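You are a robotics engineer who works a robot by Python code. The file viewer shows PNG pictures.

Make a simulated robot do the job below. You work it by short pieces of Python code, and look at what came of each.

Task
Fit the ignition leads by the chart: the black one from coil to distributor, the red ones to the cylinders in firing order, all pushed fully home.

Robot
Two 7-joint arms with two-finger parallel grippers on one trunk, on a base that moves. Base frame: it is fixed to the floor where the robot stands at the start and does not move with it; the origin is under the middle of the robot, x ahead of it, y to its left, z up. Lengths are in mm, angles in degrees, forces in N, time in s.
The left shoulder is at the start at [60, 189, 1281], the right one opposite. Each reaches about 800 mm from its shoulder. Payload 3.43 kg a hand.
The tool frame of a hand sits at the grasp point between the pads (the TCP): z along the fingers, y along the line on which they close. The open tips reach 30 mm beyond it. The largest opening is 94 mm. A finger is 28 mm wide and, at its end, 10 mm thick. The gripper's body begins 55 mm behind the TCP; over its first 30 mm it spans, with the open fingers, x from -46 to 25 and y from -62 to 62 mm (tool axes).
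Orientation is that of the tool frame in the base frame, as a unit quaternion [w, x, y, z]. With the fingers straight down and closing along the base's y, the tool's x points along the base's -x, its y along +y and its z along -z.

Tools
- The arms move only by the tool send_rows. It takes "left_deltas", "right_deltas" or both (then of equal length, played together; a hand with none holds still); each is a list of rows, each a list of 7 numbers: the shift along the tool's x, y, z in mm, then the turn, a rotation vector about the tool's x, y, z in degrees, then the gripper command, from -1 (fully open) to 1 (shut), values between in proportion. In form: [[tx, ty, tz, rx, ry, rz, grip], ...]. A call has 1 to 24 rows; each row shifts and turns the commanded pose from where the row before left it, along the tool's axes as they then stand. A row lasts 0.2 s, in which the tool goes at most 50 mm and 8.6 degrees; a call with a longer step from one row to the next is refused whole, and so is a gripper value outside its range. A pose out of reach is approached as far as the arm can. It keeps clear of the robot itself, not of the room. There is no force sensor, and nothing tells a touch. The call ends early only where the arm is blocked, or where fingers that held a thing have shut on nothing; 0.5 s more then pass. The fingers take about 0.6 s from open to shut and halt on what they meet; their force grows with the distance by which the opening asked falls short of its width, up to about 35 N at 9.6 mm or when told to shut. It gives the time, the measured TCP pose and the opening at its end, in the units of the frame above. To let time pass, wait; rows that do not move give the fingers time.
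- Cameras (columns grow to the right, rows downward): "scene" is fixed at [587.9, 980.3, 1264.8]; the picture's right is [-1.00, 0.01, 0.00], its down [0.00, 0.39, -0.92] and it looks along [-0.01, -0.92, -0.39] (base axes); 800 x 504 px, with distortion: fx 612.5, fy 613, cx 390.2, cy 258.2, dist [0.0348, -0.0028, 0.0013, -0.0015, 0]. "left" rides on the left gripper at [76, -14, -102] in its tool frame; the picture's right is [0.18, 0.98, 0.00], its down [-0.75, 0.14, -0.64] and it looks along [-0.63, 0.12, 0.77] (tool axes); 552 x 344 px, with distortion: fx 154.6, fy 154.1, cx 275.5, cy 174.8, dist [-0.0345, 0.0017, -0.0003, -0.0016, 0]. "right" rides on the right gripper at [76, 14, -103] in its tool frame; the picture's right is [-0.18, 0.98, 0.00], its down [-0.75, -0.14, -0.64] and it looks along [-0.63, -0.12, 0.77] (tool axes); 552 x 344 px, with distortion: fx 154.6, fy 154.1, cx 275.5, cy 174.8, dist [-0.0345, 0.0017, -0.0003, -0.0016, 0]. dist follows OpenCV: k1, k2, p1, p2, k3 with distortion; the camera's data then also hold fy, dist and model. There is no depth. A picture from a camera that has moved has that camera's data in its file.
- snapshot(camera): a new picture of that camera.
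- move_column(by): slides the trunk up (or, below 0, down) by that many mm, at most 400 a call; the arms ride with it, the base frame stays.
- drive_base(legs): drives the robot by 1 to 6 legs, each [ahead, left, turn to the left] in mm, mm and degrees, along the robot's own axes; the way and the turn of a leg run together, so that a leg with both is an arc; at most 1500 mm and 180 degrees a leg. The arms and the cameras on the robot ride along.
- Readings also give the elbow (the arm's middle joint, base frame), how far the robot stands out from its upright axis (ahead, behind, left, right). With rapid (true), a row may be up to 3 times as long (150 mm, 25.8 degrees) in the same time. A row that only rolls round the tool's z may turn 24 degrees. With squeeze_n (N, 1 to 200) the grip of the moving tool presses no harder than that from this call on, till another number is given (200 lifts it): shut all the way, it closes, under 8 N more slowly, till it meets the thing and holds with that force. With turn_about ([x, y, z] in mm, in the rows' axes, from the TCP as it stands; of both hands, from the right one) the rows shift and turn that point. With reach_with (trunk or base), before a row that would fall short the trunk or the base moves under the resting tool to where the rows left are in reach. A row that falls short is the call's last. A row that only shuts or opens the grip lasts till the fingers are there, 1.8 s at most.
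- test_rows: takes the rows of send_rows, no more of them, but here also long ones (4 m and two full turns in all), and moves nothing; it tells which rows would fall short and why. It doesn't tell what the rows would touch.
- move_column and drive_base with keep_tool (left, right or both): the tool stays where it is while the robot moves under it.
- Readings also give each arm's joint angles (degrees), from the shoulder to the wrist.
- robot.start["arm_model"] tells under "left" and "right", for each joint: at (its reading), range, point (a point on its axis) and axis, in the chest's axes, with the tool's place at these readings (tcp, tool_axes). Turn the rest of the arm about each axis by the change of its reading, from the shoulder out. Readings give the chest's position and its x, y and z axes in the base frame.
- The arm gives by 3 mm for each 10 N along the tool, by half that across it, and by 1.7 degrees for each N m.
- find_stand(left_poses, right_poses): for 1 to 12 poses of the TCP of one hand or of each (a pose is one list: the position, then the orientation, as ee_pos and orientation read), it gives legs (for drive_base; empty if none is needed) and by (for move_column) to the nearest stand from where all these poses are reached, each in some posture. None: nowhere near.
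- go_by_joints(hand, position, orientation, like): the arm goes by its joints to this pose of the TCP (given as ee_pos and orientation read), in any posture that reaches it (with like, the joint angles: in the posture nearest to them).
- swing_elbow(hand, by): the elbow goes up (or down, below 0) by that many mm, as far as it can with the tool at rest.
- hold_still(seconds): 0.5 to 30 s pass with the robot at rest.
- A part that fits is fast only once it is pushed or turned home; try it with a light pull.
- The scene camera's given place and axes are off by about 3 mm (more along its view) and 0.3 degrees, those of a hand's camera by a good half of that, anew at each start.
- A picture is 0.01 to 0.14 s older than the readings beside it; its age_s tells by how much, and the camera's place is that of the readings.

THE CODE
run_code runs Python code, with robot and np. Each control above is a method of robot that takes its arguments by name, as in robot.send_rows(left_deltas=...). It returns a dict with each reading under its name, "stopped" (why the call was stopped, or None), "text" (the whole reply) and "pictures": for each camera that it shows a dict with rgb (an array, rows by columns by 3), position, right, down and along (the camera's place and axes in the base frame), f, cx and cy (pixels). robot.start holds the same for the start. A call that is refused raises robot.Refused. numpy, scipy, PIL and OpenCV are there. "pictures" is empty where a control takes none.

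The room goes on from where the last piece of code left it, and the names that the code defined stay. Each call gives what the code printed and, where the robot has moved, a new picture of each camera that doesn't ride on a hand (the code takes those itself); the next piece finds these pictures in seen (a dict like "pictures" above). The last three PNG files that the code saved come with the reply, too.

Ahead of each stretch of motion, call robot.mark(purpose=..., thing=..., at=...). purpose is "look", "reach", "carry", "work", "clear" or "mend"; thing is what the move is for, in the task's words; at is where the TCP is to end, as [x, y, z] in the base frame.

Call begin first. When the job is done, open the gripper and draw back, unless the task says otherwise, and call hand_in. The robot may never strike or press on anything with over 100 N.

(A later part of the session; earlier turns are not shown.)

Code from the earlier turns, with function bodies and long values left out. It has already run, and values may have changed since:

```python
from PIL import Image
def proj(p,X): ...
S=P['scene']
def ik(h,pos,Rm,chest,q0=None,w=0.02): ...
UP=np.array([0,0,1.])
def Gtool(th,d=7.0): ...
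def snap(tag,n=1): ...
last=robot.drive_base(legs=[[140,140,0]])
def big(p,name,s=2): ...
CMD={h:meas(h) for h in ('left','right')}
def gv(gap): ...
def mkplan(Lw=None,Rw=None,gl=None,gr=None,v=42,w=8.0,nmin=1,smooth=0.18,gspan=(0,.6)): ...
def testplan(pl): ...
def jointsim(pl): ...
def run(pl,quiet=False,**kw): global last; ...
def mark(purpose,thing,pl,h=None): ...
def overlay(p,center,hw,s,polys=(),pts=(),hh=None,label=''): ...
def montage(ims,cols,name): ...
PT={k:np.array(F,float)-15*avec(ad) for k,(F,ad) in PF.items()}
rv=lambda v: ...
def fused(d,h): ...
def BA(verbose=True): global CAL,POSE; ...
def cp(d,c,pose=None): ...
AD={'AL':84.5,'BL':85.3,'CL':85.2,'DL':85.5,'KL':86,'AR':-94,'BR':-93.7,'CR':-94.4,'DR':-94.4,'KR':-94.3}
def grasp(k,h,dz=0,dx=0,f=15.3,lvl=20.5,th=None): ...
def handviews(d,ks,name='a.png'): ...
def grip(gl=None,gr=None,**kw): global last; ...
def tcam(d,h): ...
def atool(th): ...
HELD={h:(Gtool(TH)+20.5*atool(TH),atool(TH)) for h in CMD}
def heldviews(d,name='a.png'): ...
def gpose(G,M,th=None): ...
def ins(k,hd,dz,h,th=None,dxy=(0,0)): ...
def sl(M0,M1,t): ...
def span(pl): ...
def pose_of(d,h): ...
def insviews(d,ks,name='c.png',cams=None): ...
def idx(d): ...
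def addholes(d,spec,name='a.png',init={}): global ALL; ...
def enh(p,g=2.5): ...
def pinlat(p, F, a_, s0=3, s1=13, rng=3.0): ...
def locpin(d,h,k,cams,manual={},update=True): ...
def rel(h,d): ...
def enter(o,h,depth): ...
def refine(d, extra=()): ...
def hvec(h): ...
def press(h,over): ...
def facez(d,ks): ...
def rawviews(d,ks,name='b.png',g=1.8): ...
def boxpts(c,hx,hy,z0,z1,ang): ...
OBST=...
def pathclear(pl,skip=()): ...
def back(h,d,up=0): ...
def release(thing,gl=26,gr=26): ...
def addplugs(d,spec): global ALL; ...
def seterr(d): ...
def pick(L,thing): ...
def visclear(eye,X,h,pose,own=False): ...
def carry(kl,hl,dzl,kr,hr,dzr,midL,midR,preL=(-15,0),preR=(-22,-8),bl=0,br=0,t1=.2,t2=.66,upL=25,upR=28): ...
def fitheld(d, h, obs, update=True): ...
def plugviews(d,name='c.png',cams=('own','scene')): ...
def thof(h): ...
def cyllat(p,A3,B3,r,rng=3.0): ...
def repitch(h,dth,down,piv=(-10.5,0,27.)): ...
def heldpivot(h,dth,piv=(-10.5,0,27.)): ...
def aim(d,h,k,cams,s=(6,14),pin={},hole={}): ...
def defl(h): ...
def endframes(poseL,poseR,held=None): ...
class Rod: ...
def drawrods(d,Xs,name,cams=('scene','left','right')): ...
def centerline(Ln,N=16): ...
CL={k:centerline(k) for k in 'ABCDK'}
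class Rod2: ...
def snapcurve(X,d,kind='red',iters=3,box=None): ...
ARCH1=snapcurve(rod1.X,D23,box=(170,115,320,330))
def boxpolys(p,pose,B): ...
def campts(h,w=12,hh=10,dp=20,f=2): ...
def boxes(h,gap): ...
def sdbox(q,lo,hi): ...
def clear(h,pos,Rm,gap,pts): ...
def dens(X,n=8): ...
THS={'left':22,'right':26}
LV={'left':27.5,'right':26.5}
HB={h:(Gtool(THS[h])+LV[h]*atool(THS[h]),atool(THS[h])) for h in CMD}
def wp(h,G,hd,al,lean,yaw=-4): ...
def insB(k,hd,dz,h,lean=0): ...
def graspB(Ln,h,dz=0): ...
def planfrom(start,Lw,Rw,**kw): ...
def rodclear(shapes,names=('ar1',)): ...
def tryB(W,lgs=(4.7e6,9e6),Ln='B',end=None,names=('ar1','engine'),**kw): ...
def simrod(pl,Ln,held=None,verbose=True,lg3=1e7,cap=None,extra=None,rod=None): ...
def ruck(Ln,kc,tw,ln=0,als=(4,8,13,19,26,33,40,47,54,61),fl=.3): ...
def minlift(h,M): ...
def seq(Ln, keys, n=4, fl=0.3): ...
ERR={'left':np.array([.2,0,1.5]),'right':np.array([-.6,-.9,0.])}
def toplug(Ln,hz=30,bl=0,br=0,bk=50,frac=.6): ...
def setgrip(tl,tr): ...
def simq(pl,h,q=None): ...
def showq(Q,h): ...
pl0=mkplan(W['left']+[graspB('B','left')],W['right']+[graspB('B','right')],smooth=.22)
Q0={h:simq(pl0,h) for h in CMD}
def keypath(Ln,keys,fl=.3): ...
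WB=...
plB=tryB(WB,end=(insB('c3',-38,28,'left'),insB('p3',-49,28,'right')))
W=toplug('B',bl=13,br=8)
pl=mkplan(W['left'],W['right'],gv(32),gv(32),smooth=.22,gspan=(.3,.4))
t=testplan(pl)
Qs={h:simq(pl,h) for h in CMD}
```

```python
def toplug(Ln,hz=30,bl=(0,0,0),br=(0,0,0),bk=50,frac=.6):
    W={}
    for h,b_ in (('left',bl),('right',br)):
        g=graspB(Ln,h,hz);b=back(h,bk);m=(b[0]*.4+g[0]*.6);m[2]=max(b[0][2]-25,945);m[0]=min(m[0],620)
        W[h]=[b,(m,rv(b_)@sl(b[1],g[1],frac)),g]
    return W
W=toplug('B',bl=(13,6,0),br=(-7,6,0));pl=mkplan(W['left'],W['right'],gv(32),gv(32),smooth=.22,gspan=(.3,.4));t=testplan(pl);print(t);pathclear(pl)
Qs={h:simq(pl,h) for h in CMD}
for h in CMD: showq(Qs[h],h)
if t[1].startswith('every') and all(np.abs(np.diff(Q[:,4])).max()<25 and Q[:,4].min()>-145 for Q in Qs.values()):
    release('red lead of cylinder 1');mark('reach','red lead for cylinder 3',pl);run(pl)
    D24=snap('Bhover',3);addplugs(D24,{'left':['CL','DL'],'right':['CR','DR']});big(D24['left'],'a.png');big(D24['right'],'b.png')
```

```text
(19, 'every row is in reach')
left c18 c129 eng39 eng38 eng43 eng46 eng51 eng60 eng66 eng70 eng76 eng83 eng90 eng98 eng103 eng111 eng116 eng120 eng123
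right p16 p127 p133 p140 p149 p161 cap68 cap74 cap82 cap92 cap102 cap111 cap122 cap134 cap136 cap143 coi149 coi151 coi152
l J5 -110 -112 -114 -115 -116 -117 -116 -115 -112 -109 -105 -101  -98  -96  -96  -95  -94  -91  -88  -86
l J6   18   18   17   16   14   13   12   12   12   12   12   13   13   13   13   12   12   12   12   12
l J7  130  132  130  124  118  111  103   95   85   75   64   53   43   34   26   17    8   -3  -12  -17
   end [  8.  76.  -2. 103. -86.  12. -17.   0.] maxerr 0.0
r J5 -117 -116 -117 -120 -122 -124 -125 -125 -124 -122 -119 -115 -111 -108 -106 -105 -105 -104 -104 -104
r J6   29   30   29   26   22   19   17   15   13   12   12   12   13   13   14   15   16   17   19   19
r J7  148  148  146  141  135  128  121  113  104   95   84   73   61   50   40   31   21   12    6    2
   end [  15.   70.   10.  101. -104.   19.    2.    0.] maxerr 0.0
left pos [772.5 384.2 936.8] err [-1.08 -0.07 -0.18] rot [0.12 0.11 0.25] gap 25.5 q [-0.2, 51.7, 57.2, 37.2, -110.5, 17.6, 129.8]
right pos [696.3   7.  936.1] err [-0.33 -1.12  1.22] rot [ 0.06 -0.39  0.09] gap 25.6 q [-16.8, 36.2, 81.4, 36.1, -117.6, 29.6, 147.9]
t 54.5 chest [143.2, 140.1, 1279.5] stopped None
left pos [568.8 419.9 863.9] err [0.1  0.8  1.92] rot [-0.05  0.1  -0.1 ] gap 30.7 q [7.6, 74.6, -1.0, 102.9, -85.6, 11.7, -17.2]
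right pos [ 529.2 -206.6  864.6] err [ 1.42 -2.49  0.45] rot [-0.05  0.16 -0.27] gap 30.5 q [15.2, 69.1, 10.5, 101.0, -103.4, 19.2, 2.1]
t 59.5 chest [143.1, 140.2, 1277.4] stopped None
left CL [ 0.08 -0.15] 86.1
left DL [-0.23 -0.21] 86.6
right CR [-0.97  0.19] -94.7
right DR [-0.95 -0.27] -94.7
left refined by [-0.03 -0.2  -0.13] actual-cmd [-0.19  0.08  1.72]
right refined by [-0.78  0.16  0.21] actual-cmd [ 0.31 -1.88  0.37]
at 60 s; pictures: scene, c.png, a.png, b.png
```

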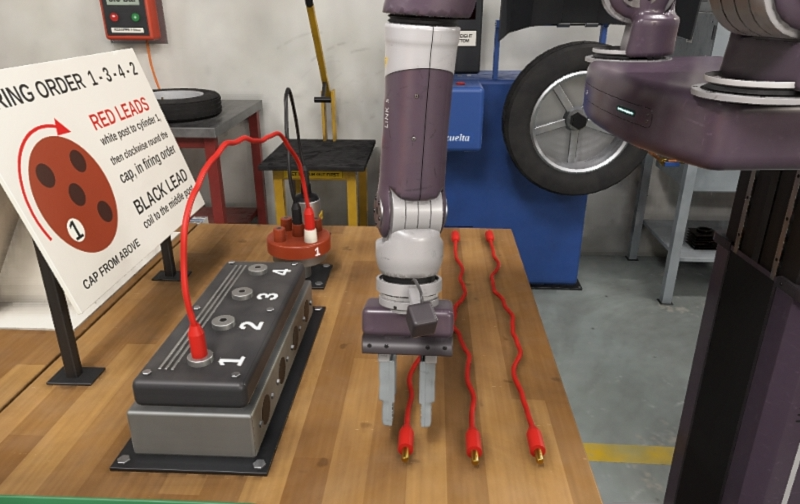

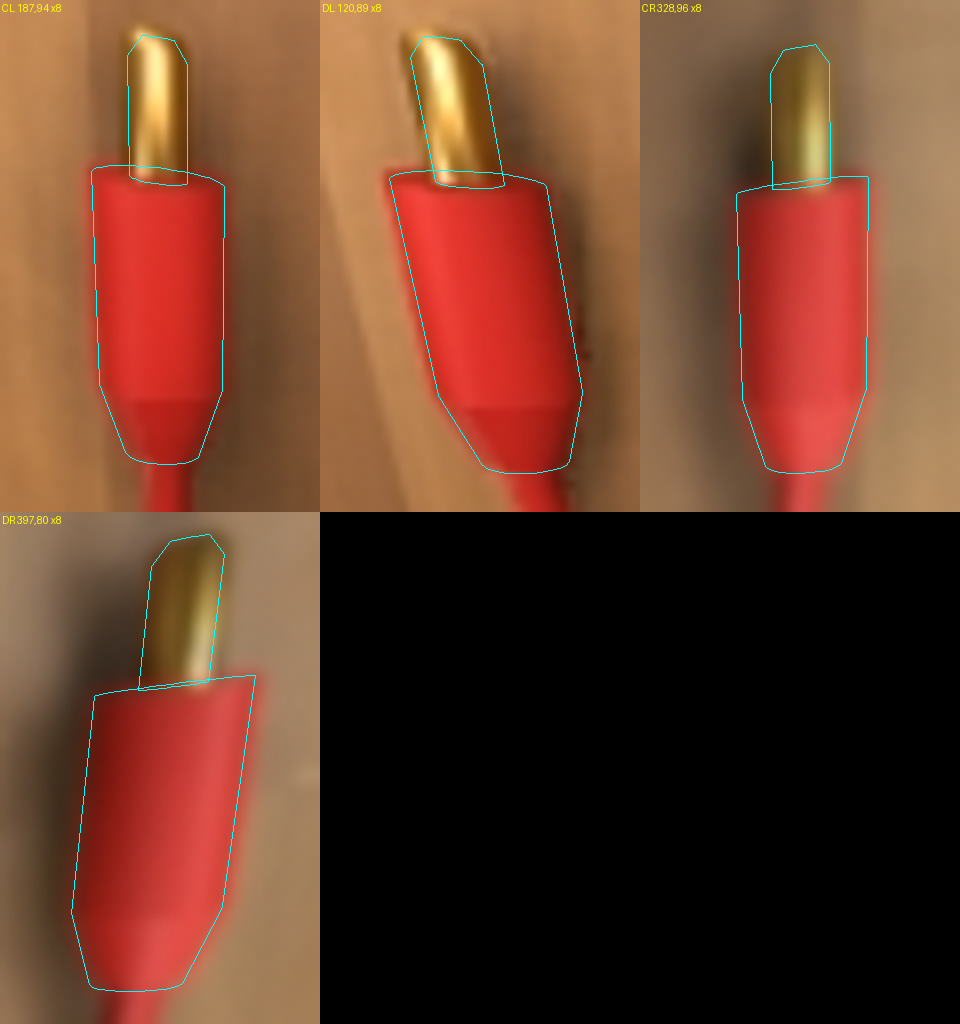

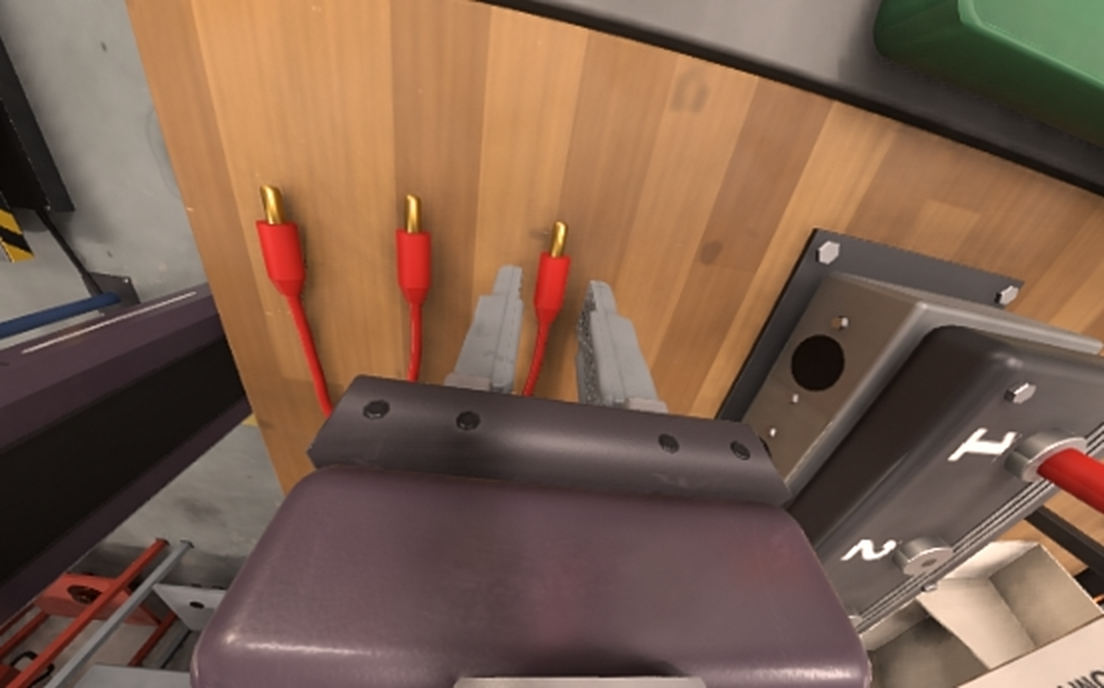

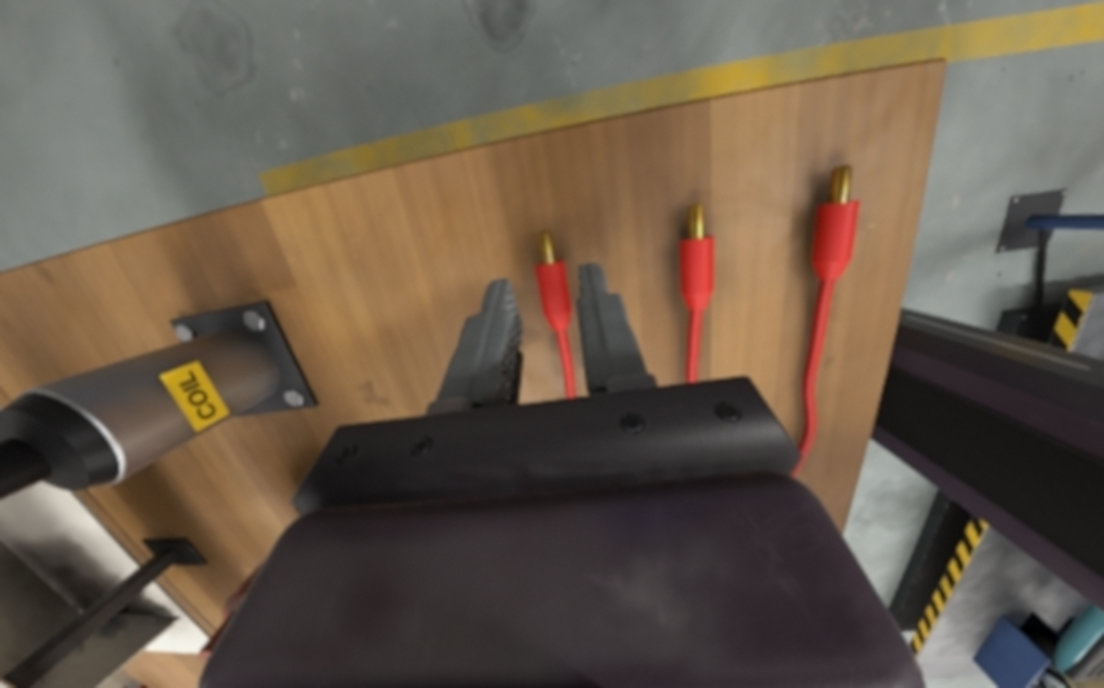

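```python
addplugs(D24,{'left':['BL','CL','DL'],'right':['BR','CR','DR']});seterr(D24)
AD['BL']=85.8;AD['BR']=-94.2;AD['CL']=85.9;AD['DL']=86
def pick(Ln,thing):
    pl=mkplan([graspB(Ln,'left')],[graspB(Ln,'right')],v=12)
    t=testplan(pl);print(t);assert t[1].startswith('every')
    mark('reach',thing,pl);ok=run(pl)
    if ok: grip(1,1)
    d=snap(Ln+'grip',3);HELD.update(HB);heldviews(d);return d
D25=pick('B','red lead for cylinder 3')
```

```text
left BL [ 0.39 -0.12] 86.6
left CL [0.12 0.02] 86.1
left DL [-0.11 -0.03] 86.6
right BR [-0.13  0.24] -94.1
right CR [-0.14  0.22] -94.8
right DR [-0.01 -0.23] -94.8
left refined by [-0.25 -0.32 -0.35] actual-cmd [-0.41 -0.04  1.5 ]
right refined by [-0.88  0.1   0.06] actual-cmd [ 0.21 -1.94  0.22]
ERR {'left': array([-0.41, -0.04,  1.5 ]), 'right': array([ 0.21, -1.94,  0.22])}
(5, 'every row is in reach')
left pos [568.5 420.  832.8] err [-0.86  0.87  0.81] rot [-0.13  0.45  0.01] gap 30.7 q [7.5, 79.6, -0.1, 97.5, -86.4, 11.7, -15.7]
right pos [ 528.5 -205.   835.9] err [ 1.45 -1.92  1.97] rot [-0.05  0.16  0.23] gap 30.5 q [15.0, 73.9, 11.9, 95.6, -105.4, 19.4, 4.4]
t 60.8 chest [143.2, 140.2, 1277.4] stopped None
left pos [568.2 419.7 833.5] err [-1.16  0.57  1.51] rot [-0.07 -0.12 -0.05] gap 15.6 q [7.7, 78.9, 1.1, 97.1, -89.2, 11.6, -13.0]
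right pos [ 529.  -205.   835.9] err [ 1.95 -1.92  1.97] rot [-0.05  0.11 -0.09] gap 15.1 q [15.0, 74.2, 11.4, 95.6, -104.1, 19.3, 3.6]
t 61.4 chest [143.2, 140.2, 1277.4] stopped None
at 61 s; pictures: scene, c.png, a.png
```

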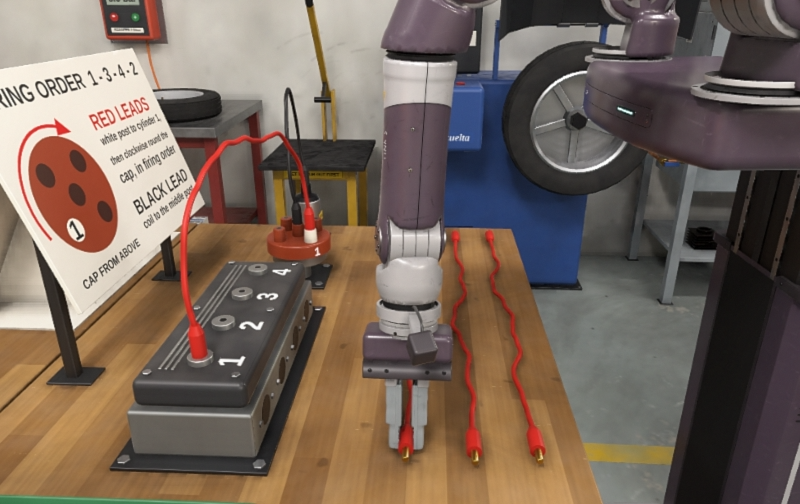

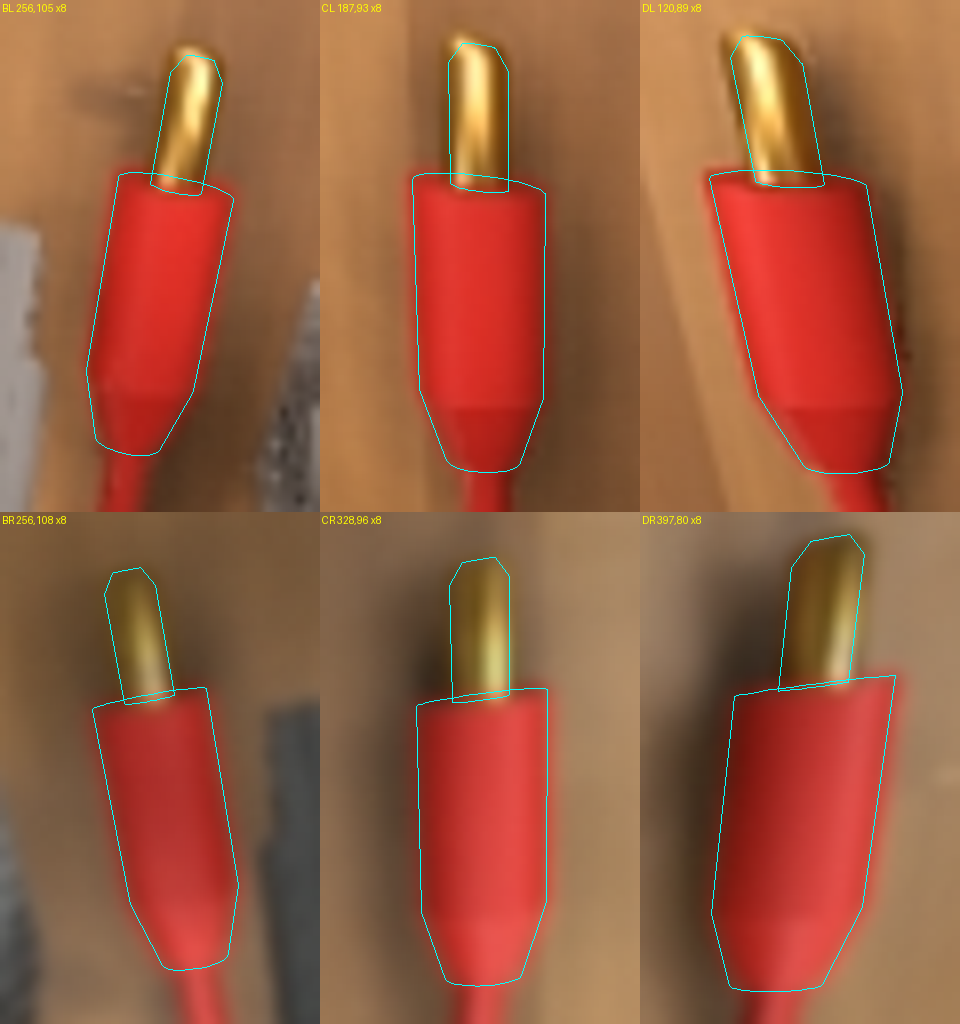

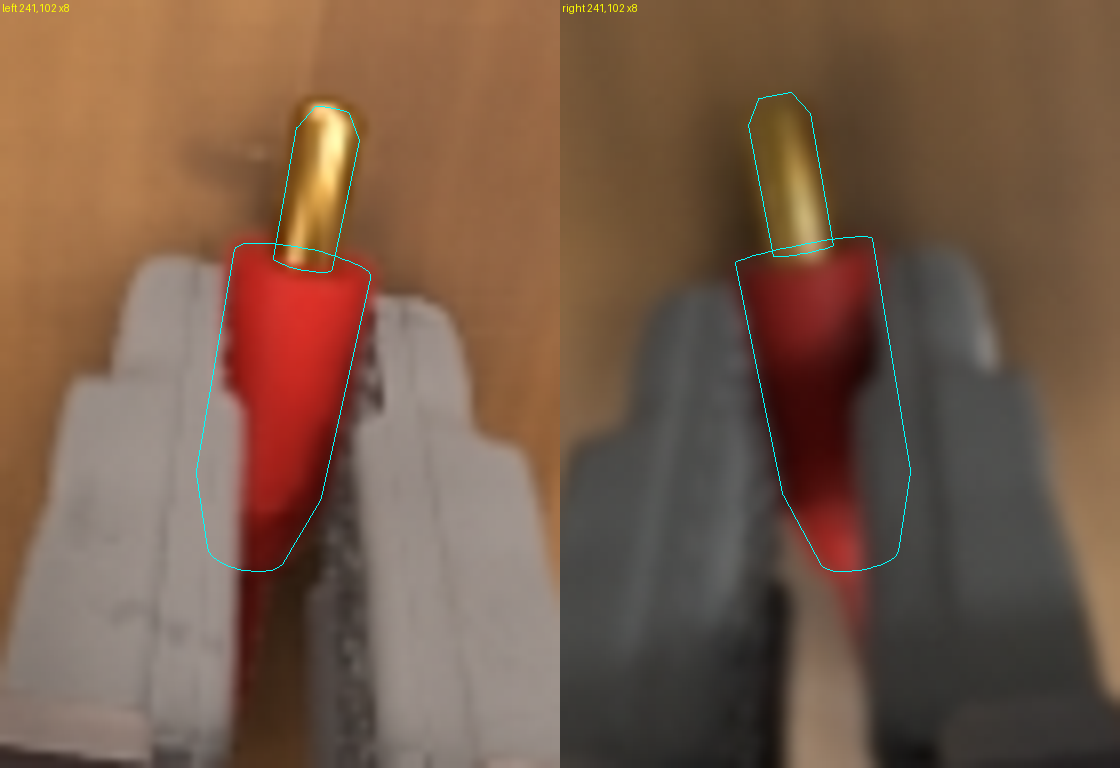

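```python
addplugs(D25,{'left':['CL','DL'],'right':['CR','DR']})
for h in CMD:
    t,M=pose_of(D25,h);print(h,'corner z',(t+M@np.array([-14,0,30]))[2])
ARCH1=snapcurve(ARCH1,D25,box=(170,115,320,330),iters=2);OBST['ar1']=dens(ARCH1);print(ARCH1.round(0))
W1=keypath('B',[(16,21,4,4,14,0,3,22),(27,32,35,35,24,0,20,50),(41,43,66,72,50,0,42,75),(72,72,60,96,175,3,60,88)])+[[((640,320,903),-38,86,12),((612,50,897),-16,92,12)]]
pl=mkplan([wp('left',*w[0]) for w in W1],[wp('right',*w[1]) for w in W1],smooth=.25,w=7.5);print(testplan(pl))
for h in CMD: showq(simq(pl,h),h)
OBST['leads']=np.vstack([dens(CL[k]) for k in 'CD']+[[PT[k]+[0,0,8] for k in ('CL','DL','CR','DR')]]);pathclear(pl)
def lowest(pl):
    for h in pl:
        pts=np.array([[x,y,z] for lo,hi in boxes(h,15) for x in (lo[0],hi[0]) for y in (lo[1],hi[1]) for z in (lo[2],hi[2])]+list(campts(h,13,13,26)))
        print(h,'low',[int((p+ERR[h]+pts@M.T)[:,2].min()) for p,M in pl[h][0]],'tip',[int((p+ERR[h]+M@(HELD[h][0]+17*HELD[h][1]))[2]) for p,M in pl[h][0]])
lowest(pl);rodB,shB,_=simrod(pl,'B',HB,True,5.5e6);rodclear(shB)
drawrods(D25,[ARCH1],'a.png',('scene',))
```

```text
left CL [-0.07  0.14] 86.1
left DL [-0.19 -0.07] 86.5
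right CR [-1.32  1.28] -94.7
right DR [-1.11  0.69] -94.5
left refined by [ 0.03  0.01 -0.12] actual-cmd [-0.62  0.49  1.14]
right refined by [-1.07 -0.54 -0.11] actual-cmd [ 0.66 -1.8   0.43]
left corner z 800.8772164276497
right corner z 801.4314646860607
[[ 796.  396.  941.]
 [ 803.  393.  977.]
 [ 804.  381. 1015.]
 [ 799.  368. 1053.]
 [ 795.  338. 1077.]
 [ 789.  305. 1095.]
 [ 782.  271. 1105.]
 [ 773.  238. 1107.]
 [ 767.  201. 1102.]
 [ 753.  165. 1095.]
 [ 754.  129. 1088.]
 [ 756.   92. 1088.]
 [ 754.   57. 1075.]
 [ 738.   36. 1038.]
 [ 725.   19.  995.]
 [ 723.    3.  970.]
 [ 721.   -3.  943.]]
(22, 'every row is in reach')
l J5  -89  -87  -86  -87  -71  -58  -51  -47  -45  -43  -42  -41  -40  -40  -42  -45  -49  -53  -56  -59  -61  -62  -63
l J6   12    9    4   -2   -8  -15  -23  -31  -39  -47  -54  -61  -67  -71  -72  -72  -71  -71  -71  -70  -69  -68  -68
l J7  -13  -16  -20  -21  -38  -51  -59  -63  -65  -65  -65  -63  -61  -58  -52  -46  -38  -31  -23  -16   -9   -4   -1
   end [ 25.  70.  37.  79. -63. -68.  -1.   0.] maxerr 0.0
r J5 -104 -108 -115 -118 -111 -102  -93  -73  -59  -49  -42  -36  -31  -24  -16   -7    3   14   25   37   46   52   55
r J6   19   16    9    1   -6  -11  -16  -21  -28  -36  -44  -53  -61  -68  -73  -77  -79  -78  -76  -70  -63  -58  -56
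r J7    4    6    9    9    1   -7  -15  -32  -45  -52  -55  -56  -55  -52  -47  -39  -31  -23  -16  -10   -7   -6   -5
   end [-36.  42.  86.  47.  55. -56.  -5.   0.] maxerr 0.0
left lea55 lea57 lea60 lea63 lea65 lea68 lea71 lea71 lea65 lea60 lea56 lea55 lea56 lea57 lea49 lea41 lea36 lea33 lea33 lea32 lea35 lea37
right lea59 lea61 lea63 lea66 lea68 lea70 lea74 lea73 lea69 lea67 lea66 lea61 lea50 lea49 lea44 lea39 lea34 lea34 lea40 lea51 lea60 lea64
left low [804, 810, 817, 821, 824, 827, 831, 834, 838, 841, 844, 847, 850, 853, 849, 846, 844, 844, 846, 848, 850, 851] tip [809, 812, 815, 819, 823, 828, 832, 836, 839, 842, 845, 848, 850, 850, 850, 850, 851, 852, 853, 855, 856, 857]
right low [804, 810, 817, 822, 825, 829, 832, 835, 838, 841, 844, 848, 851, 849, 842, 837, 835, 836, 845, 855, 864, 868] tip [808, 810, 812, 816, 820, 825, 829, 833, 837, 841, 844, 847, 850, 851, 852, 852, 852, 852, 852, 852, 852, 853]
pivL   1.1   1.8   2.6   3.2   3.6   3.8   3.5   3.5   2.0   1.4   1.1   0.9   0.8   0.8   0.9   1.0   1.1   1.2   1.3   1.5   1.7   1.8
pivR   1.3   2.1   2.8   3.5   4.0   4.1   3.7   3.6   2.1   1.4   1.1   0.9   0.7   0.5   0.4   0.4   0.3   0.4   0.7   1.1   1.5   1.6
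|L|    1.2   2.0   2.9   3.6   4.2   4.7   4.9   3.6   2.1   1.8   1.7   1.7   1.7   1.6   1.5   1.5   1.6   1.6   1.5   1.7   2.0   2.1
|R|    1.3   2.1   2.9   3.5   4.1   4.4   4.3   3.6   2.1   1.5   1.3   1.2   1.1   1.1   1.0   1.1   1.1   1.1   1.0   1.3   1.7   1.9
midz    -7   -15   -23   -31   -38   -40   -37    10    60    77    87    96   108   124   140   154   167   181   195   204   205   204
midx     3     1    -0    -4    -8   -11   -14    56    39    23    16    11     9    10    13    16    20    28    46    70    89    98
ar1    213   206   199   195   193   188   180   114   113   122   126   128   128   125   122   120   118   113    90    62    41    31
chrt   328   325   326   329   332   335   338   289   319   334   334   332   329   327   324   322   319   316   311   301   279   267
topx   551   551   551   550   550   551   552   626   613   601   599   598   600   605   612   619   627   639   663   692   715   726
topz   804   804   804   804   804   809   819   872   928   950   964   978   995  1015  1035  1053  1069  1085  1101  1111  1113  1112
at 61 s; pictures: scene, c.png, a.png
```

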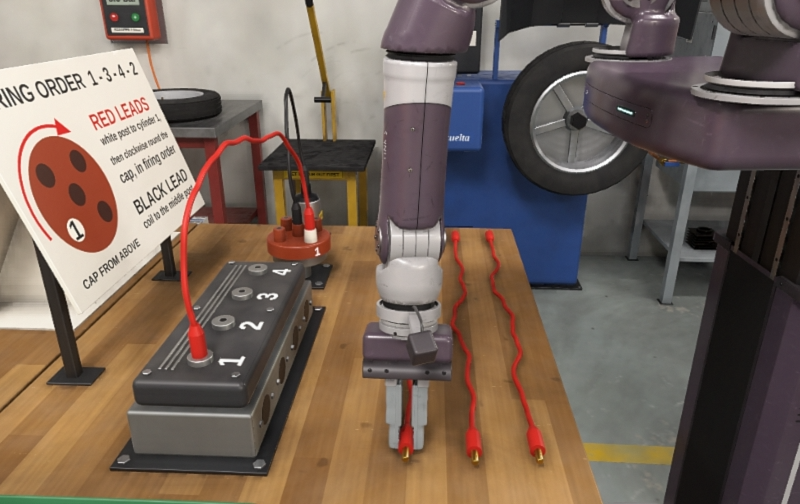

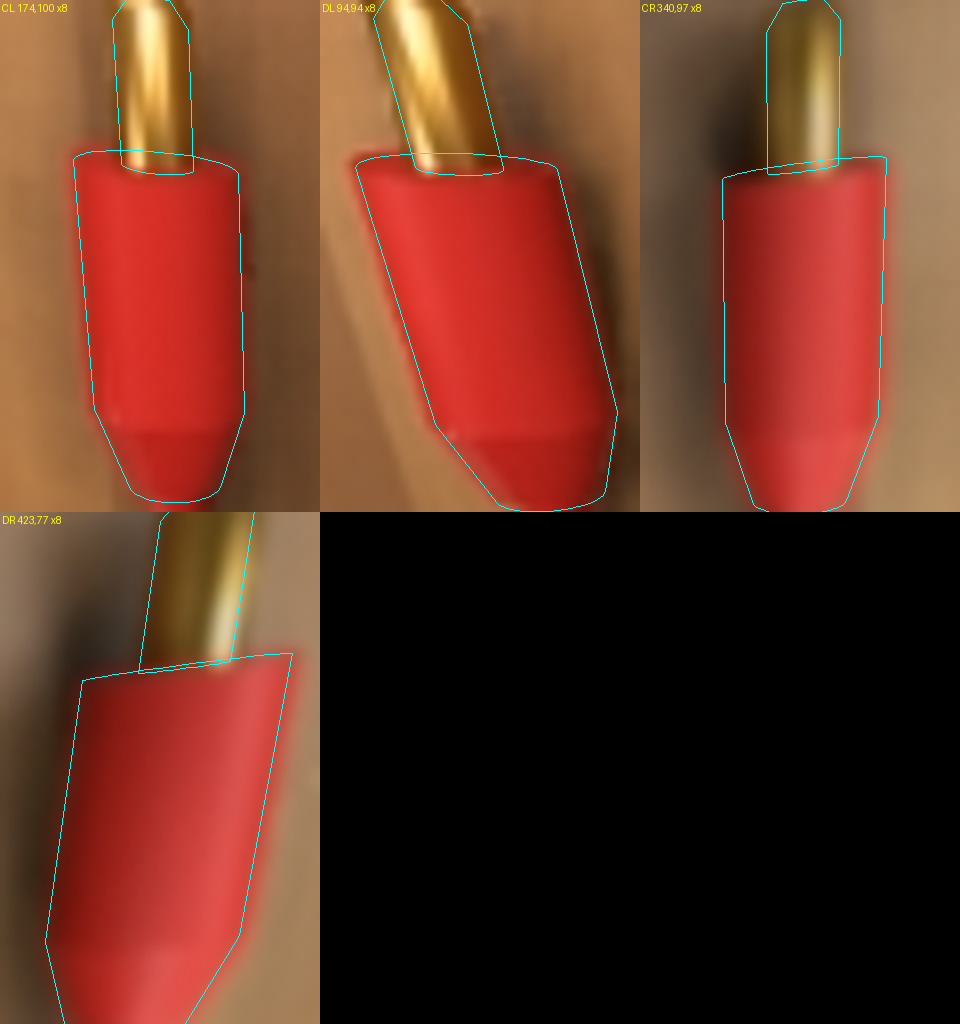

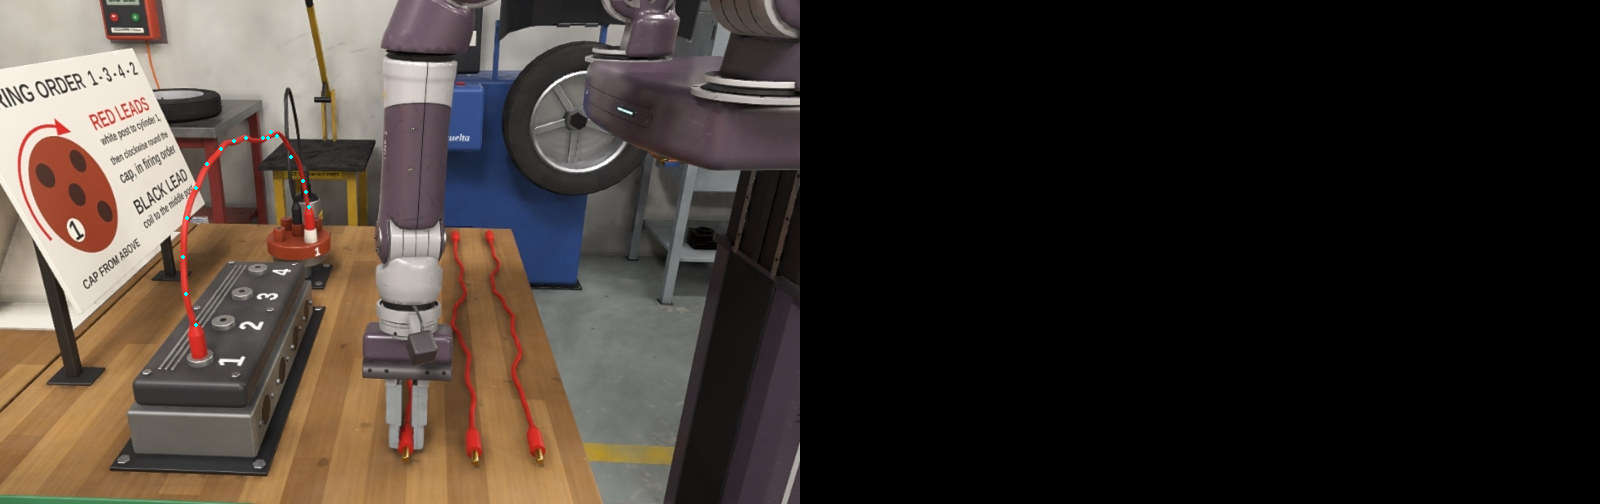

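```python
W1=keypath('B',[(16,21,4,4,14,0,2,22),(27,32,35,35,24,0,12,50),(41,43,66,72,50,0,24,75),(72,72,60,96,175,4,30,88)])+[[((612,325,900),-38,86,17),((590,55,895),-16,92,17)]]
pl=mkplan([wp('left',*w[0]) for w in W1],[wp('right',*w[1]) for w in W1],smooth=.25,w=7.5);t=testplan(pl);print(t)
Qs={h:simq(pl,h) for h in CMD};lowest(pl)
assert t[1].startswith('every') and all(np.abs(np.diff(Q[:,4])).max()<25 and Q[:,4].min()>-145 for Q in Qs.values())
plB1=pl;mark('carry','red lead for cylinder 3',pl);run(pl)
D26=snap('Barch',2)
rodB,shB,_=simrod(pl,'B',HB,False,5.5e6);drawrods(D26,[rodB.X,ARCH1],'a.png');plugviews(D26)
```

```text
(22, 'every row is in reach')
left low [804, 810, 817, 821, 824, 828, 831, 834, 838, 841, 844, 847, 850, 853, 850, 848, 847, 848, 851, 856, 860, 862] tip [809, 812, 815, 819, 823, 828, 832, 836, 839, 842, 845, 848, 850, 851, 850, 850, 851, 851, 852, 853, 855, 855]
right low [804, 810, 817, 822, 826, 829, 832, 836, 839, 841, 845, 848, 851, 849, 843, 839, 837, 841, 852, 865, 869, 869] tip [808, 810, 812, 816, 820, 825, 829, 833, 837, 841, 844, 847, 850, 851, 852, 852, 852, 852, 852, 851, 851, 852]
left pos [591.5 340.9 899. ] err [-0.07 -0.24  0.55] rot [ 0.15  0.11 -0.11] gap 15.5 q [27.2, 51.7, 67.2, 60.4, -68.7, -61.4, 7.8]
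right pos [566.   62.2 899.2] err [ 0.97 -1.99  0.15] rot [0.08 0.07 0.06] gap 15.1 q [-37.6, 44.1, 70.6, 68.5, 52.9, -55.7, 1.2]
t 67.0 chest [142.5, 140.4, 1275.7] stopped None
at 67 s; pictures: scene, a.png, c.png
```

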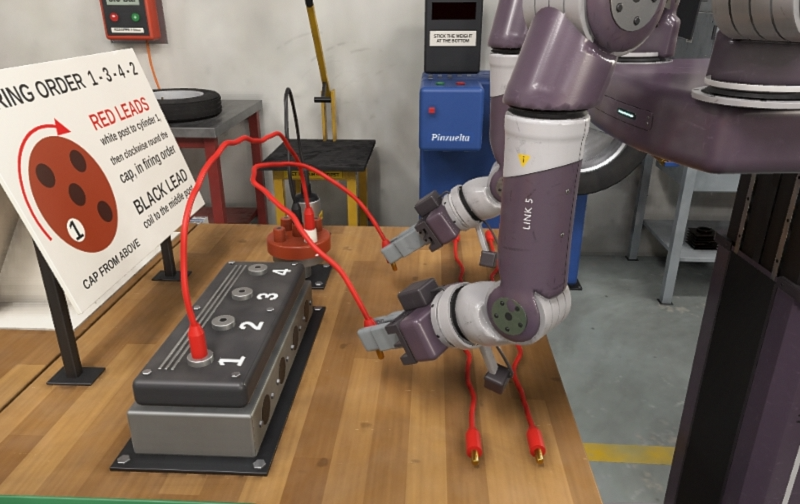

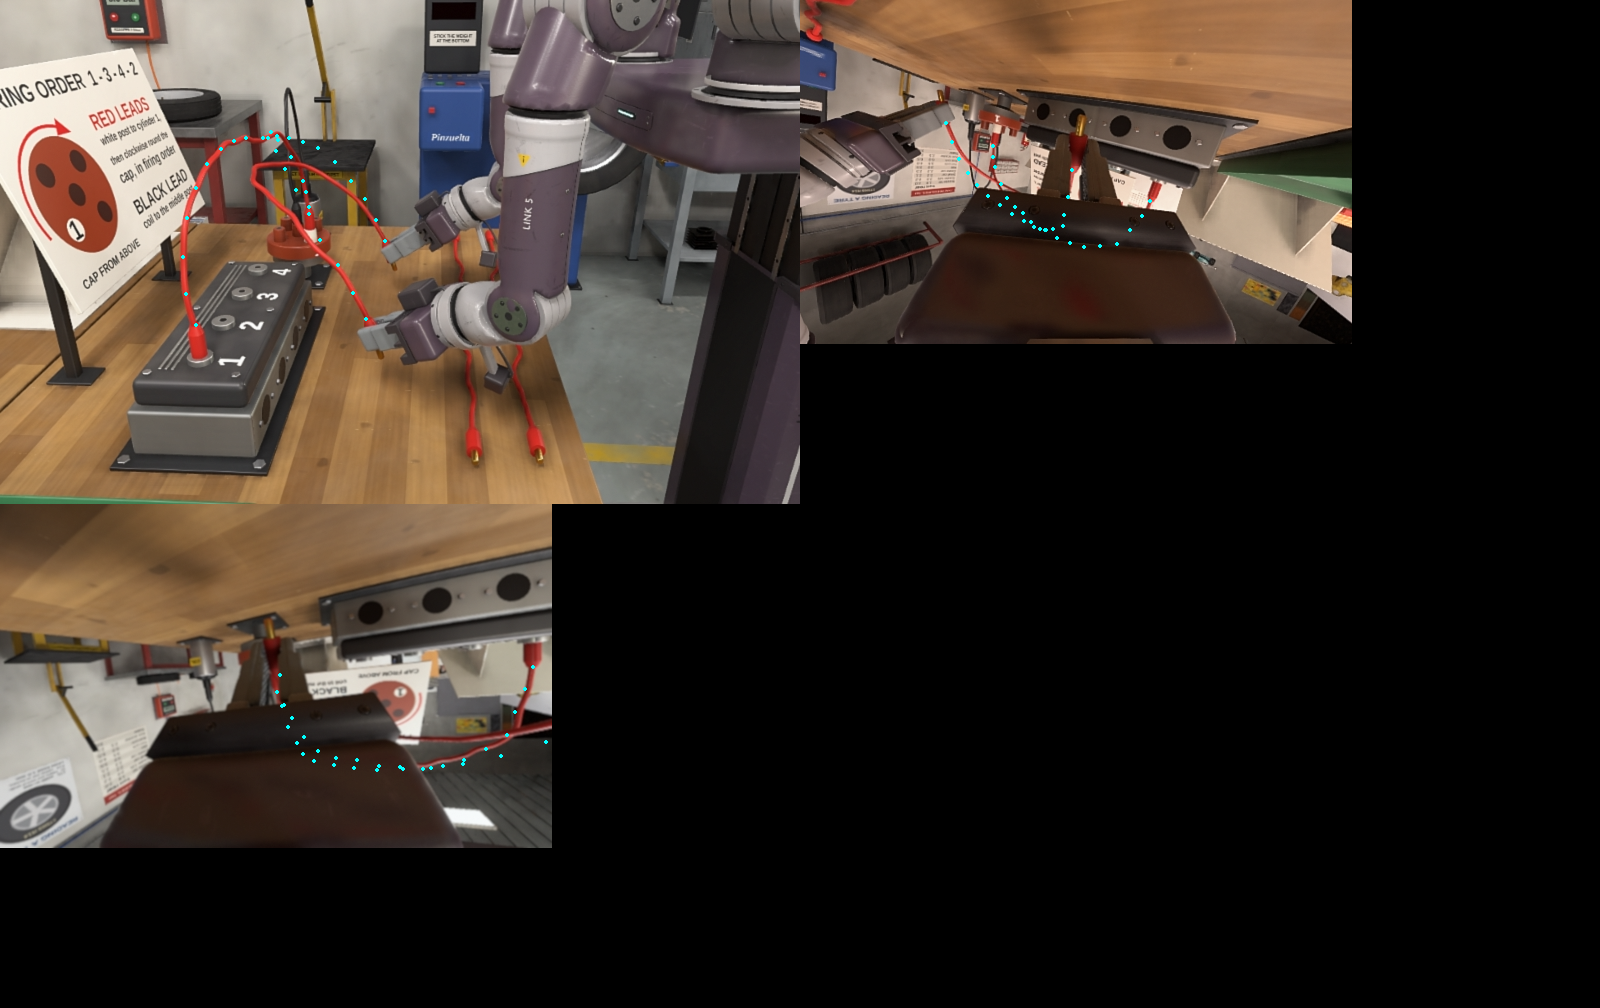

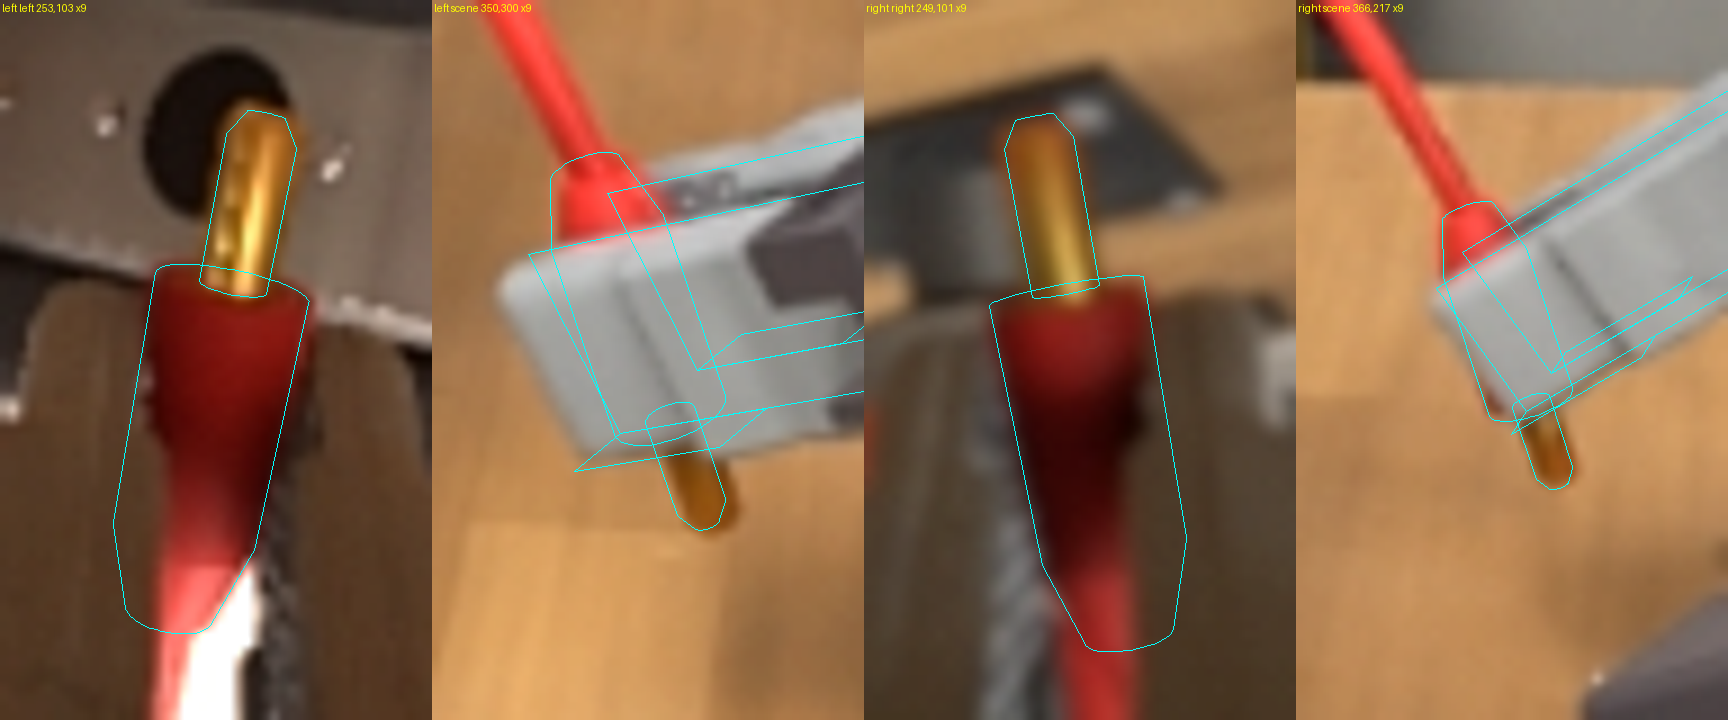

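```python
D27=snap('Barch2',2);ims=[];rods={}
for lg in (3.6e6,4e6,4.4e6,4.8e6):
    r_,_,o=simrod(plB1,'B',HB,False,lg);rods[lg]=r_;print(lg,o[-1,:6],r_.X[8]);p=cp(D27,'scene');ims.append(overlay(p,(320,240),90,1,pts=proj(p,r_.X),hh=120,label=str(lg)).resize((360,480),Image.LANCZOS))
montage(ims,4,'a.png')
seterr(D27)
def phase2(W,end,lgs=(4e6,4.4e6,4.8e6),names=('ar1','engine'),**kw):
    pl=mkplan([wp('left',*w[0]) for w in W]+[end[0]],[wp('right',*w[1]) for w in W]+[end[1]],smooth=.25,**kw)
    for lg in lgs: print('lg',lg);rod,sh,o=simrod(pl,'B',HB,True,rod=rods[lg]);rodclear(sh,names)
    pathclear(pl);lowest(pl);print(testplan(pl))
    for h in CMD: showq(simq(pl,h),h)
    return pl,rod
pl,rod=phase2([[((700,305,955),-38,86,22),((675,68,950),-35,95,22)],[((768,262,972),-38,88,9),((752,45,972),-46,93,9)]],(insB('c3',-38,28,'left'),insB('p3',-49,28,'right')),v=22)
print('vis p3',visclear(S['position'],PT['p3']+UP*15,'left',pl['left'][0][-1]),visclear(S['position'],PT['p3']+UP*15,'right',pl['right'][0][-1]),'c3',visclear(S['position'],PT['c3']+UP*15,'left',pl['left'][0][-1]))
```

```text
3600000.0 [  4.78   4.93   5.29   4.99 118.78 183.09] [ 786.86  150.73 1024.27]
4000000.0 [  3.99   4.07   4.47   4.15 141.44 169.77] [ 773.54  152.68 1046.94]
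4400000.0 [  3.38   3.4    3.83   3.49 158.25 157.07] [ 760.84  154.5  1063.76]
4800000.0 [  2.91   2.87   3.34   2.99 170.47 145.94] [ 749.72  156.09 1075.98]
ERR {'left': array([-0.43, -0.21,  1.13]), 'right': array([ 0.18, -2.28,  0.05])}
lg 4000000.0
pivL   4.1   4.2   4.4   4.5   4.6   4.6   4.4   4.1   3.6   2.9   1.9   1.0   0.4
pivR   4.1   4.3   4.4   4.5   4.6   4.5   4.4   4.0   3.6   2.9   1.9   0.8   0.3
|L|    4.6   4.8   4.9   5.1   5.2   5.3   5.1   4.9   4.5   3.8   2.8   1.9   1.5
|R|    4.2   4.4   4.5   4.6   4.7   4.7   4.5   4.2   3.8   3.1   2.4   2.1   2.1
midz   139   133   127   121   118   122   134   153   175   200   223   234   235
midx   173   178   183   187   189   188   181   169   150   119    73    25    -2
ar1     20    14     9    10    11    12    11    15    23    31    41    28    19
engi   101    93    83    74    69    69    72    76    78    74    70    68    67
chrt   189   170   149   129   111    97    92    93   102   127   169   168   164
topx   784   805   827   848   868   885   896   902   900   883   845   803   778
topz  1049  1053  1057  1062  1070  1082  1101  1125  1151  1177  1197  1205  1205
lg 4400000.0
pivL   3.5   3.6   3.7   3.9   4.0   3.9   3.8   3.4   3.0   2.3   1.5   0.8   0.4
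pivR   3.5   3.6   3.7   3.9   3.9   3.9   3.7   3.4   2.9   2.3   1.4   0.6   0.2
|L|    3.9   4.1   4.3   4.5   4.6   4.6   4.5   4.2   3.8   3.2   2.4   1.8   1.5
|R|    3.6   3.7   3.8   4.0   4.0   4.0   3.8   3.5   3.2   2.6   2.2   2.0   2.1
midz   156   150   145   139   137   141   153   171   192   213   229   235   236
midx   160   166   172   177   179   177   169   154   132    99    56    18    -2
ar1     25    11     6     5     7     8     9    13    21    30    36    25    19
engi   103    94    83    74    69    69    72    76    78    74    70    68    67
chrt   207   187   165   145   127   114   110   114   126   151   175   168   164
topx   772   793   816   838   858   874   884   887   883   863   828   796   778
topz  1066  1071  1075  1081  1088  1101  1120  1144  1168  1191  1203  1206  1205
lg 4800000.0
pivL   3.0   3.1   3.2   3.4   3.5   3.4   3.2   2.9   2.5   1.9   1.2   0.7   0.4
pivR   2.9   3.1   3.2   3.3   3.4   3.4   3.2   2.9   2.4   1.8   1.1   0.5   0.2
|L|    3.4   3.6   3.8   4.0   4.1   4.1   4.0   3.7   3.3   2.8   2.2   1.7   1.5
|R|    3.1   3.2   3.3   3.5   3.5   3.5   3.3   3.1   2.8   2.4   2.0   2.0   2.0
midz   168   164   158   154   151   155   167   184   203   220   232   236   236
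midx   149   155   162   167   170   167   158   141   118    85    46    15    -2
ar1     12    14     3     1     3     4     6    10    19    29    32    24    19
engi   104    94    83    74    69    69    72    76    78    74    70    68    67
chrt   222   202   180   159   141   129   126   131   143   166   175   168   164
topx   761   782   806   828   849   864   873   874   868   849   819   792   779
topz  1079  1084  1089  1095  1103  1116  1135  1157  1179  1198  1206  1207  1206
left lea56 lea65 eng67 eng57 eng47 eng37 eng36 eng40 eng44 eng41 eng35 eng32 eng31
right lea84 lea93 eng91 eng80 eng70 p159 ar148 ar133 ar124 ar116 ar110 ar16 ar14
left low [867, 880, 893, 906, 917, 923, 922, 917, 911, 901, 888, 878, 873] tip [860, 870, 881, 892, 902, 910, 916, 920, 922, 922, 919, 916, 914]
right low [874, 884, 894, 905, 915, 923, 930, 936, 933, 923, 911, 901, 896] tip [856, 866, 877, 888, 899, 907, 914, 919, 923, 924, 920, 917, 916]
(13, 'every row is in reach')
l J5  -69  -68  -68  -68  -68  -69  -68  -66  -63  -60  -57  -54  -52  -51
l J6  -61  -61  -59  -57  -55  -54  -53  -53  -55  -56  -58  -60  -62  -62
l J7    8   10   13   16   20   24   26   26   25   24   22   20   19   18
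   end [  6.  68.  50.  39. -51. -62.  18.   0.] maxerr 0.0
r J5   53   57   63   71   79   87   93   96   97   97   96   92   90   89
r J6  -56  -54  -51  -49  -48  -48  -50  -53  -56  -59  -62  -64  -65  -66
r J7    1   -2   -7  -14  -22  -30  -35  -39  -40  -41  -41  -39  -37  -36
   end [-26.  79.  28.  39.  89. -66. -36.   0.] maxerr 0.0
vis p3 9 2 c3 2
at 67 s; pictures: scene, a.png
```

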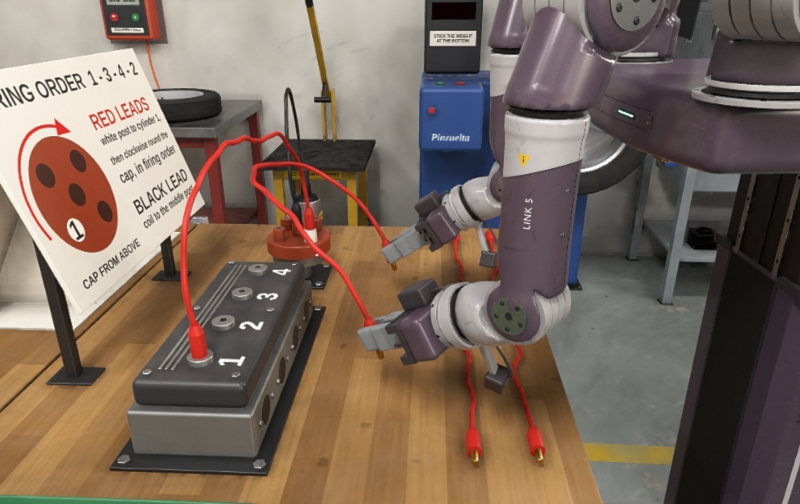

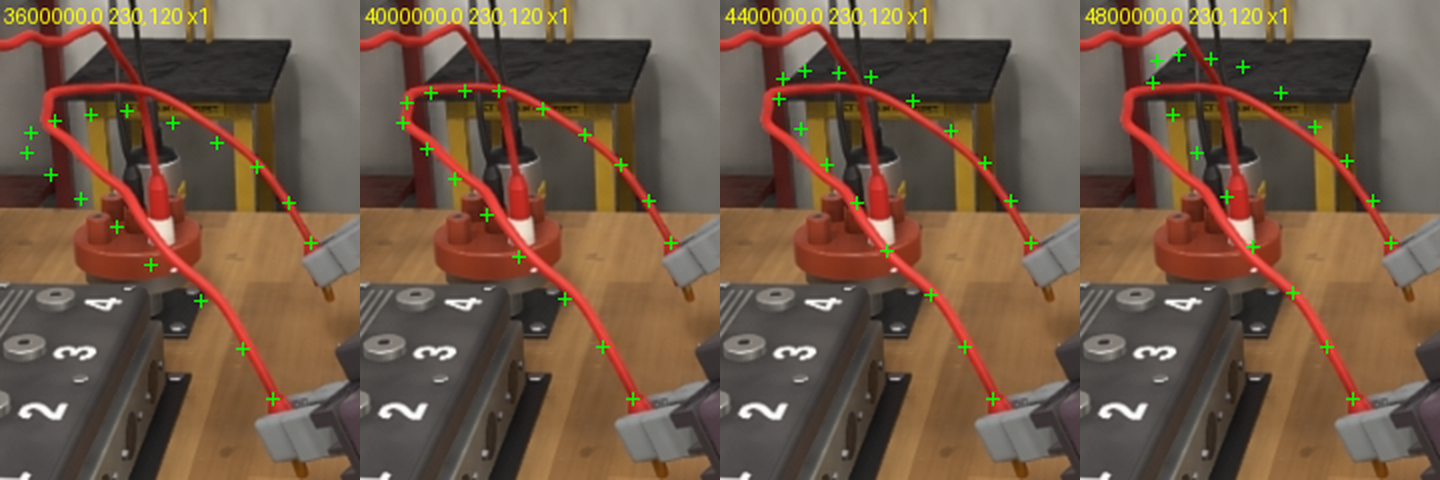

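```python
LG=4.1e6;rods[LG]=simrod(plB1,'B',HB,False,LG)[0]
pl,rod=phase2([[((698,345,950),-38,87,19),((672,105,942),-32,90,19)],[((772,300,965),-38,88,12),((752,72,965),-46,90,12)]],(insB('c3',-38,28,'left'),insB('p3',-50,28,'right')),lgs=(LG,),v=22)
print('vis p3',visclear(S['position'],PT['p3']+UP*15,'left',pl['left'][0][-1]),visclear(S['position'],PT['p3']+UP*15,'right',pl['right'][0][-1]),'c3',visclear(S['position'],PT['c3']+UP*15,'left',pl['left'][0][-1]))
for h in pl: print(h,[tuple((p+ERR[h]+M@(HELD[h][0]+17*HELD[h][1])).round().astype(int).tolist()) for p,M in pl[h][0]])
```

```text
lg 4100000.0
pivL   3.8   3.9   4.0   4.0   4.1   4.0   4.0   3.8   3.6   3.2   2.6   1.7   0.9   0.4
pivR   3.9   4.0   4.1   4.2   4.2   4.2   4.1   3.9   3.6   3.2   2.5   1.6   0.7   0.3
|L|    4.3   4.4   4.6   4.7   4.8   4.8   4.7   4.6   4.4   4.0   3.4   2.6   1.9   1.6
|R|    4.0   4.1   4.2   4.3   4.3   4.3   4.2   4.0   3.8   3.4   2.8   2.2   2.0   2.1
midz   145   144   142   140   139   142   149   159   171   188   208   226   234   235
midx   168   171   174   176   178   177   172   165   154   136   106    64    21    -2
ar1     24    23    25    28    30    31    32    33    34    34    37    41    28    19
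engi   102    94    84    75    68    65    66    70    68    70    72    67    66    67
chrt   197   181   164   148   132   117   106    99    97   107   135   172   166   164
topx   779   797   816   836   855   873   887   898   905   900   877   839   800   778
topz  1055  1062  1069  1077  1086  1097  1110  1125  1141  1160  1180  1197  1204  1205
left lea54 lea60 eng69 eng58 eng47 eng35 eng31 eng34 eng33 eng32 eng35 eng32 eng31 eng31
right lea83 lea88 eng84 eng68 eng55 eng42 eng33 eng39 eng48 ar140 ar126 ar116 ar19 ar15
left low [866, 876, 886, 896, 906, 912, 913, 912, 909, 903, 894, 884, 877, 873] tip [859, 868, 878, 888, 897, 905, 910, 914, 916, 917, 917, 916, 915, 914]
right low [873, 881, 890, 899, 907, 915, 922, 926, 924, 920, 913, 905, 899, 896] tip [856, 864, 873, 882, 891, 900, 906, 912, 916, 918, 918, 917, 916, 916]
(14, 'every row is in reach')
l J5  -69  -69  -70  -71  -72  -73  -73  -72  -70  -67  -64  -59  -55  -52  -51
l J6  -61  -61  -60  -59  -57  -56  -56  -56  -56  -56  -56  -58  -60  -62  -62
l J7    8   10   13   16   20   24   26   28   28   29   27   24   21   19   18
   end [  6.  68.  50.  39. -51. -62.  18.   0.] maxerr 0.0
r J5   53   57   64   72   80   87   93   97  100  101  101   98   94   91   90
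r J6  -56  -54  -52  -51  -51  -52  -54  -57  -60  -62  -64  -65  -66  -66  -67
r J7    1   -2   -8  -15  -23  -31  -37  -42  -46  -48  -49  -45  -42  -39  -38
   end [-26.  79.  28.  37.  90. -67. -38.   0.] maxerr 0.0
vis p3 9 0 c3 2
left [(606, 331, 860), (621, 334, 869), (638, 338, 879), (654, 341, 888), (672, 343, 898), (691, 340, 906), (711, 331, 911), (731, 321, 914), (749, 308, 917), (763, 292, 918), (772, 274, 917), (778, 256, 916), (783, 242, 915), (785, 235, 915)]
right [(584, 61, 856), (598, 70, 864), (614, 79, 874), (630, 88, 883), (647, 96, 892), (667, 98, 900), (688, 93, 907), (709, 86, 912), (729, 75, 917), (745, 59, 919), (756, 38, 919), (765, 17, 917), (771, 1, 917), (775, -7, 916)]
at 67 s; pictures: scene
```

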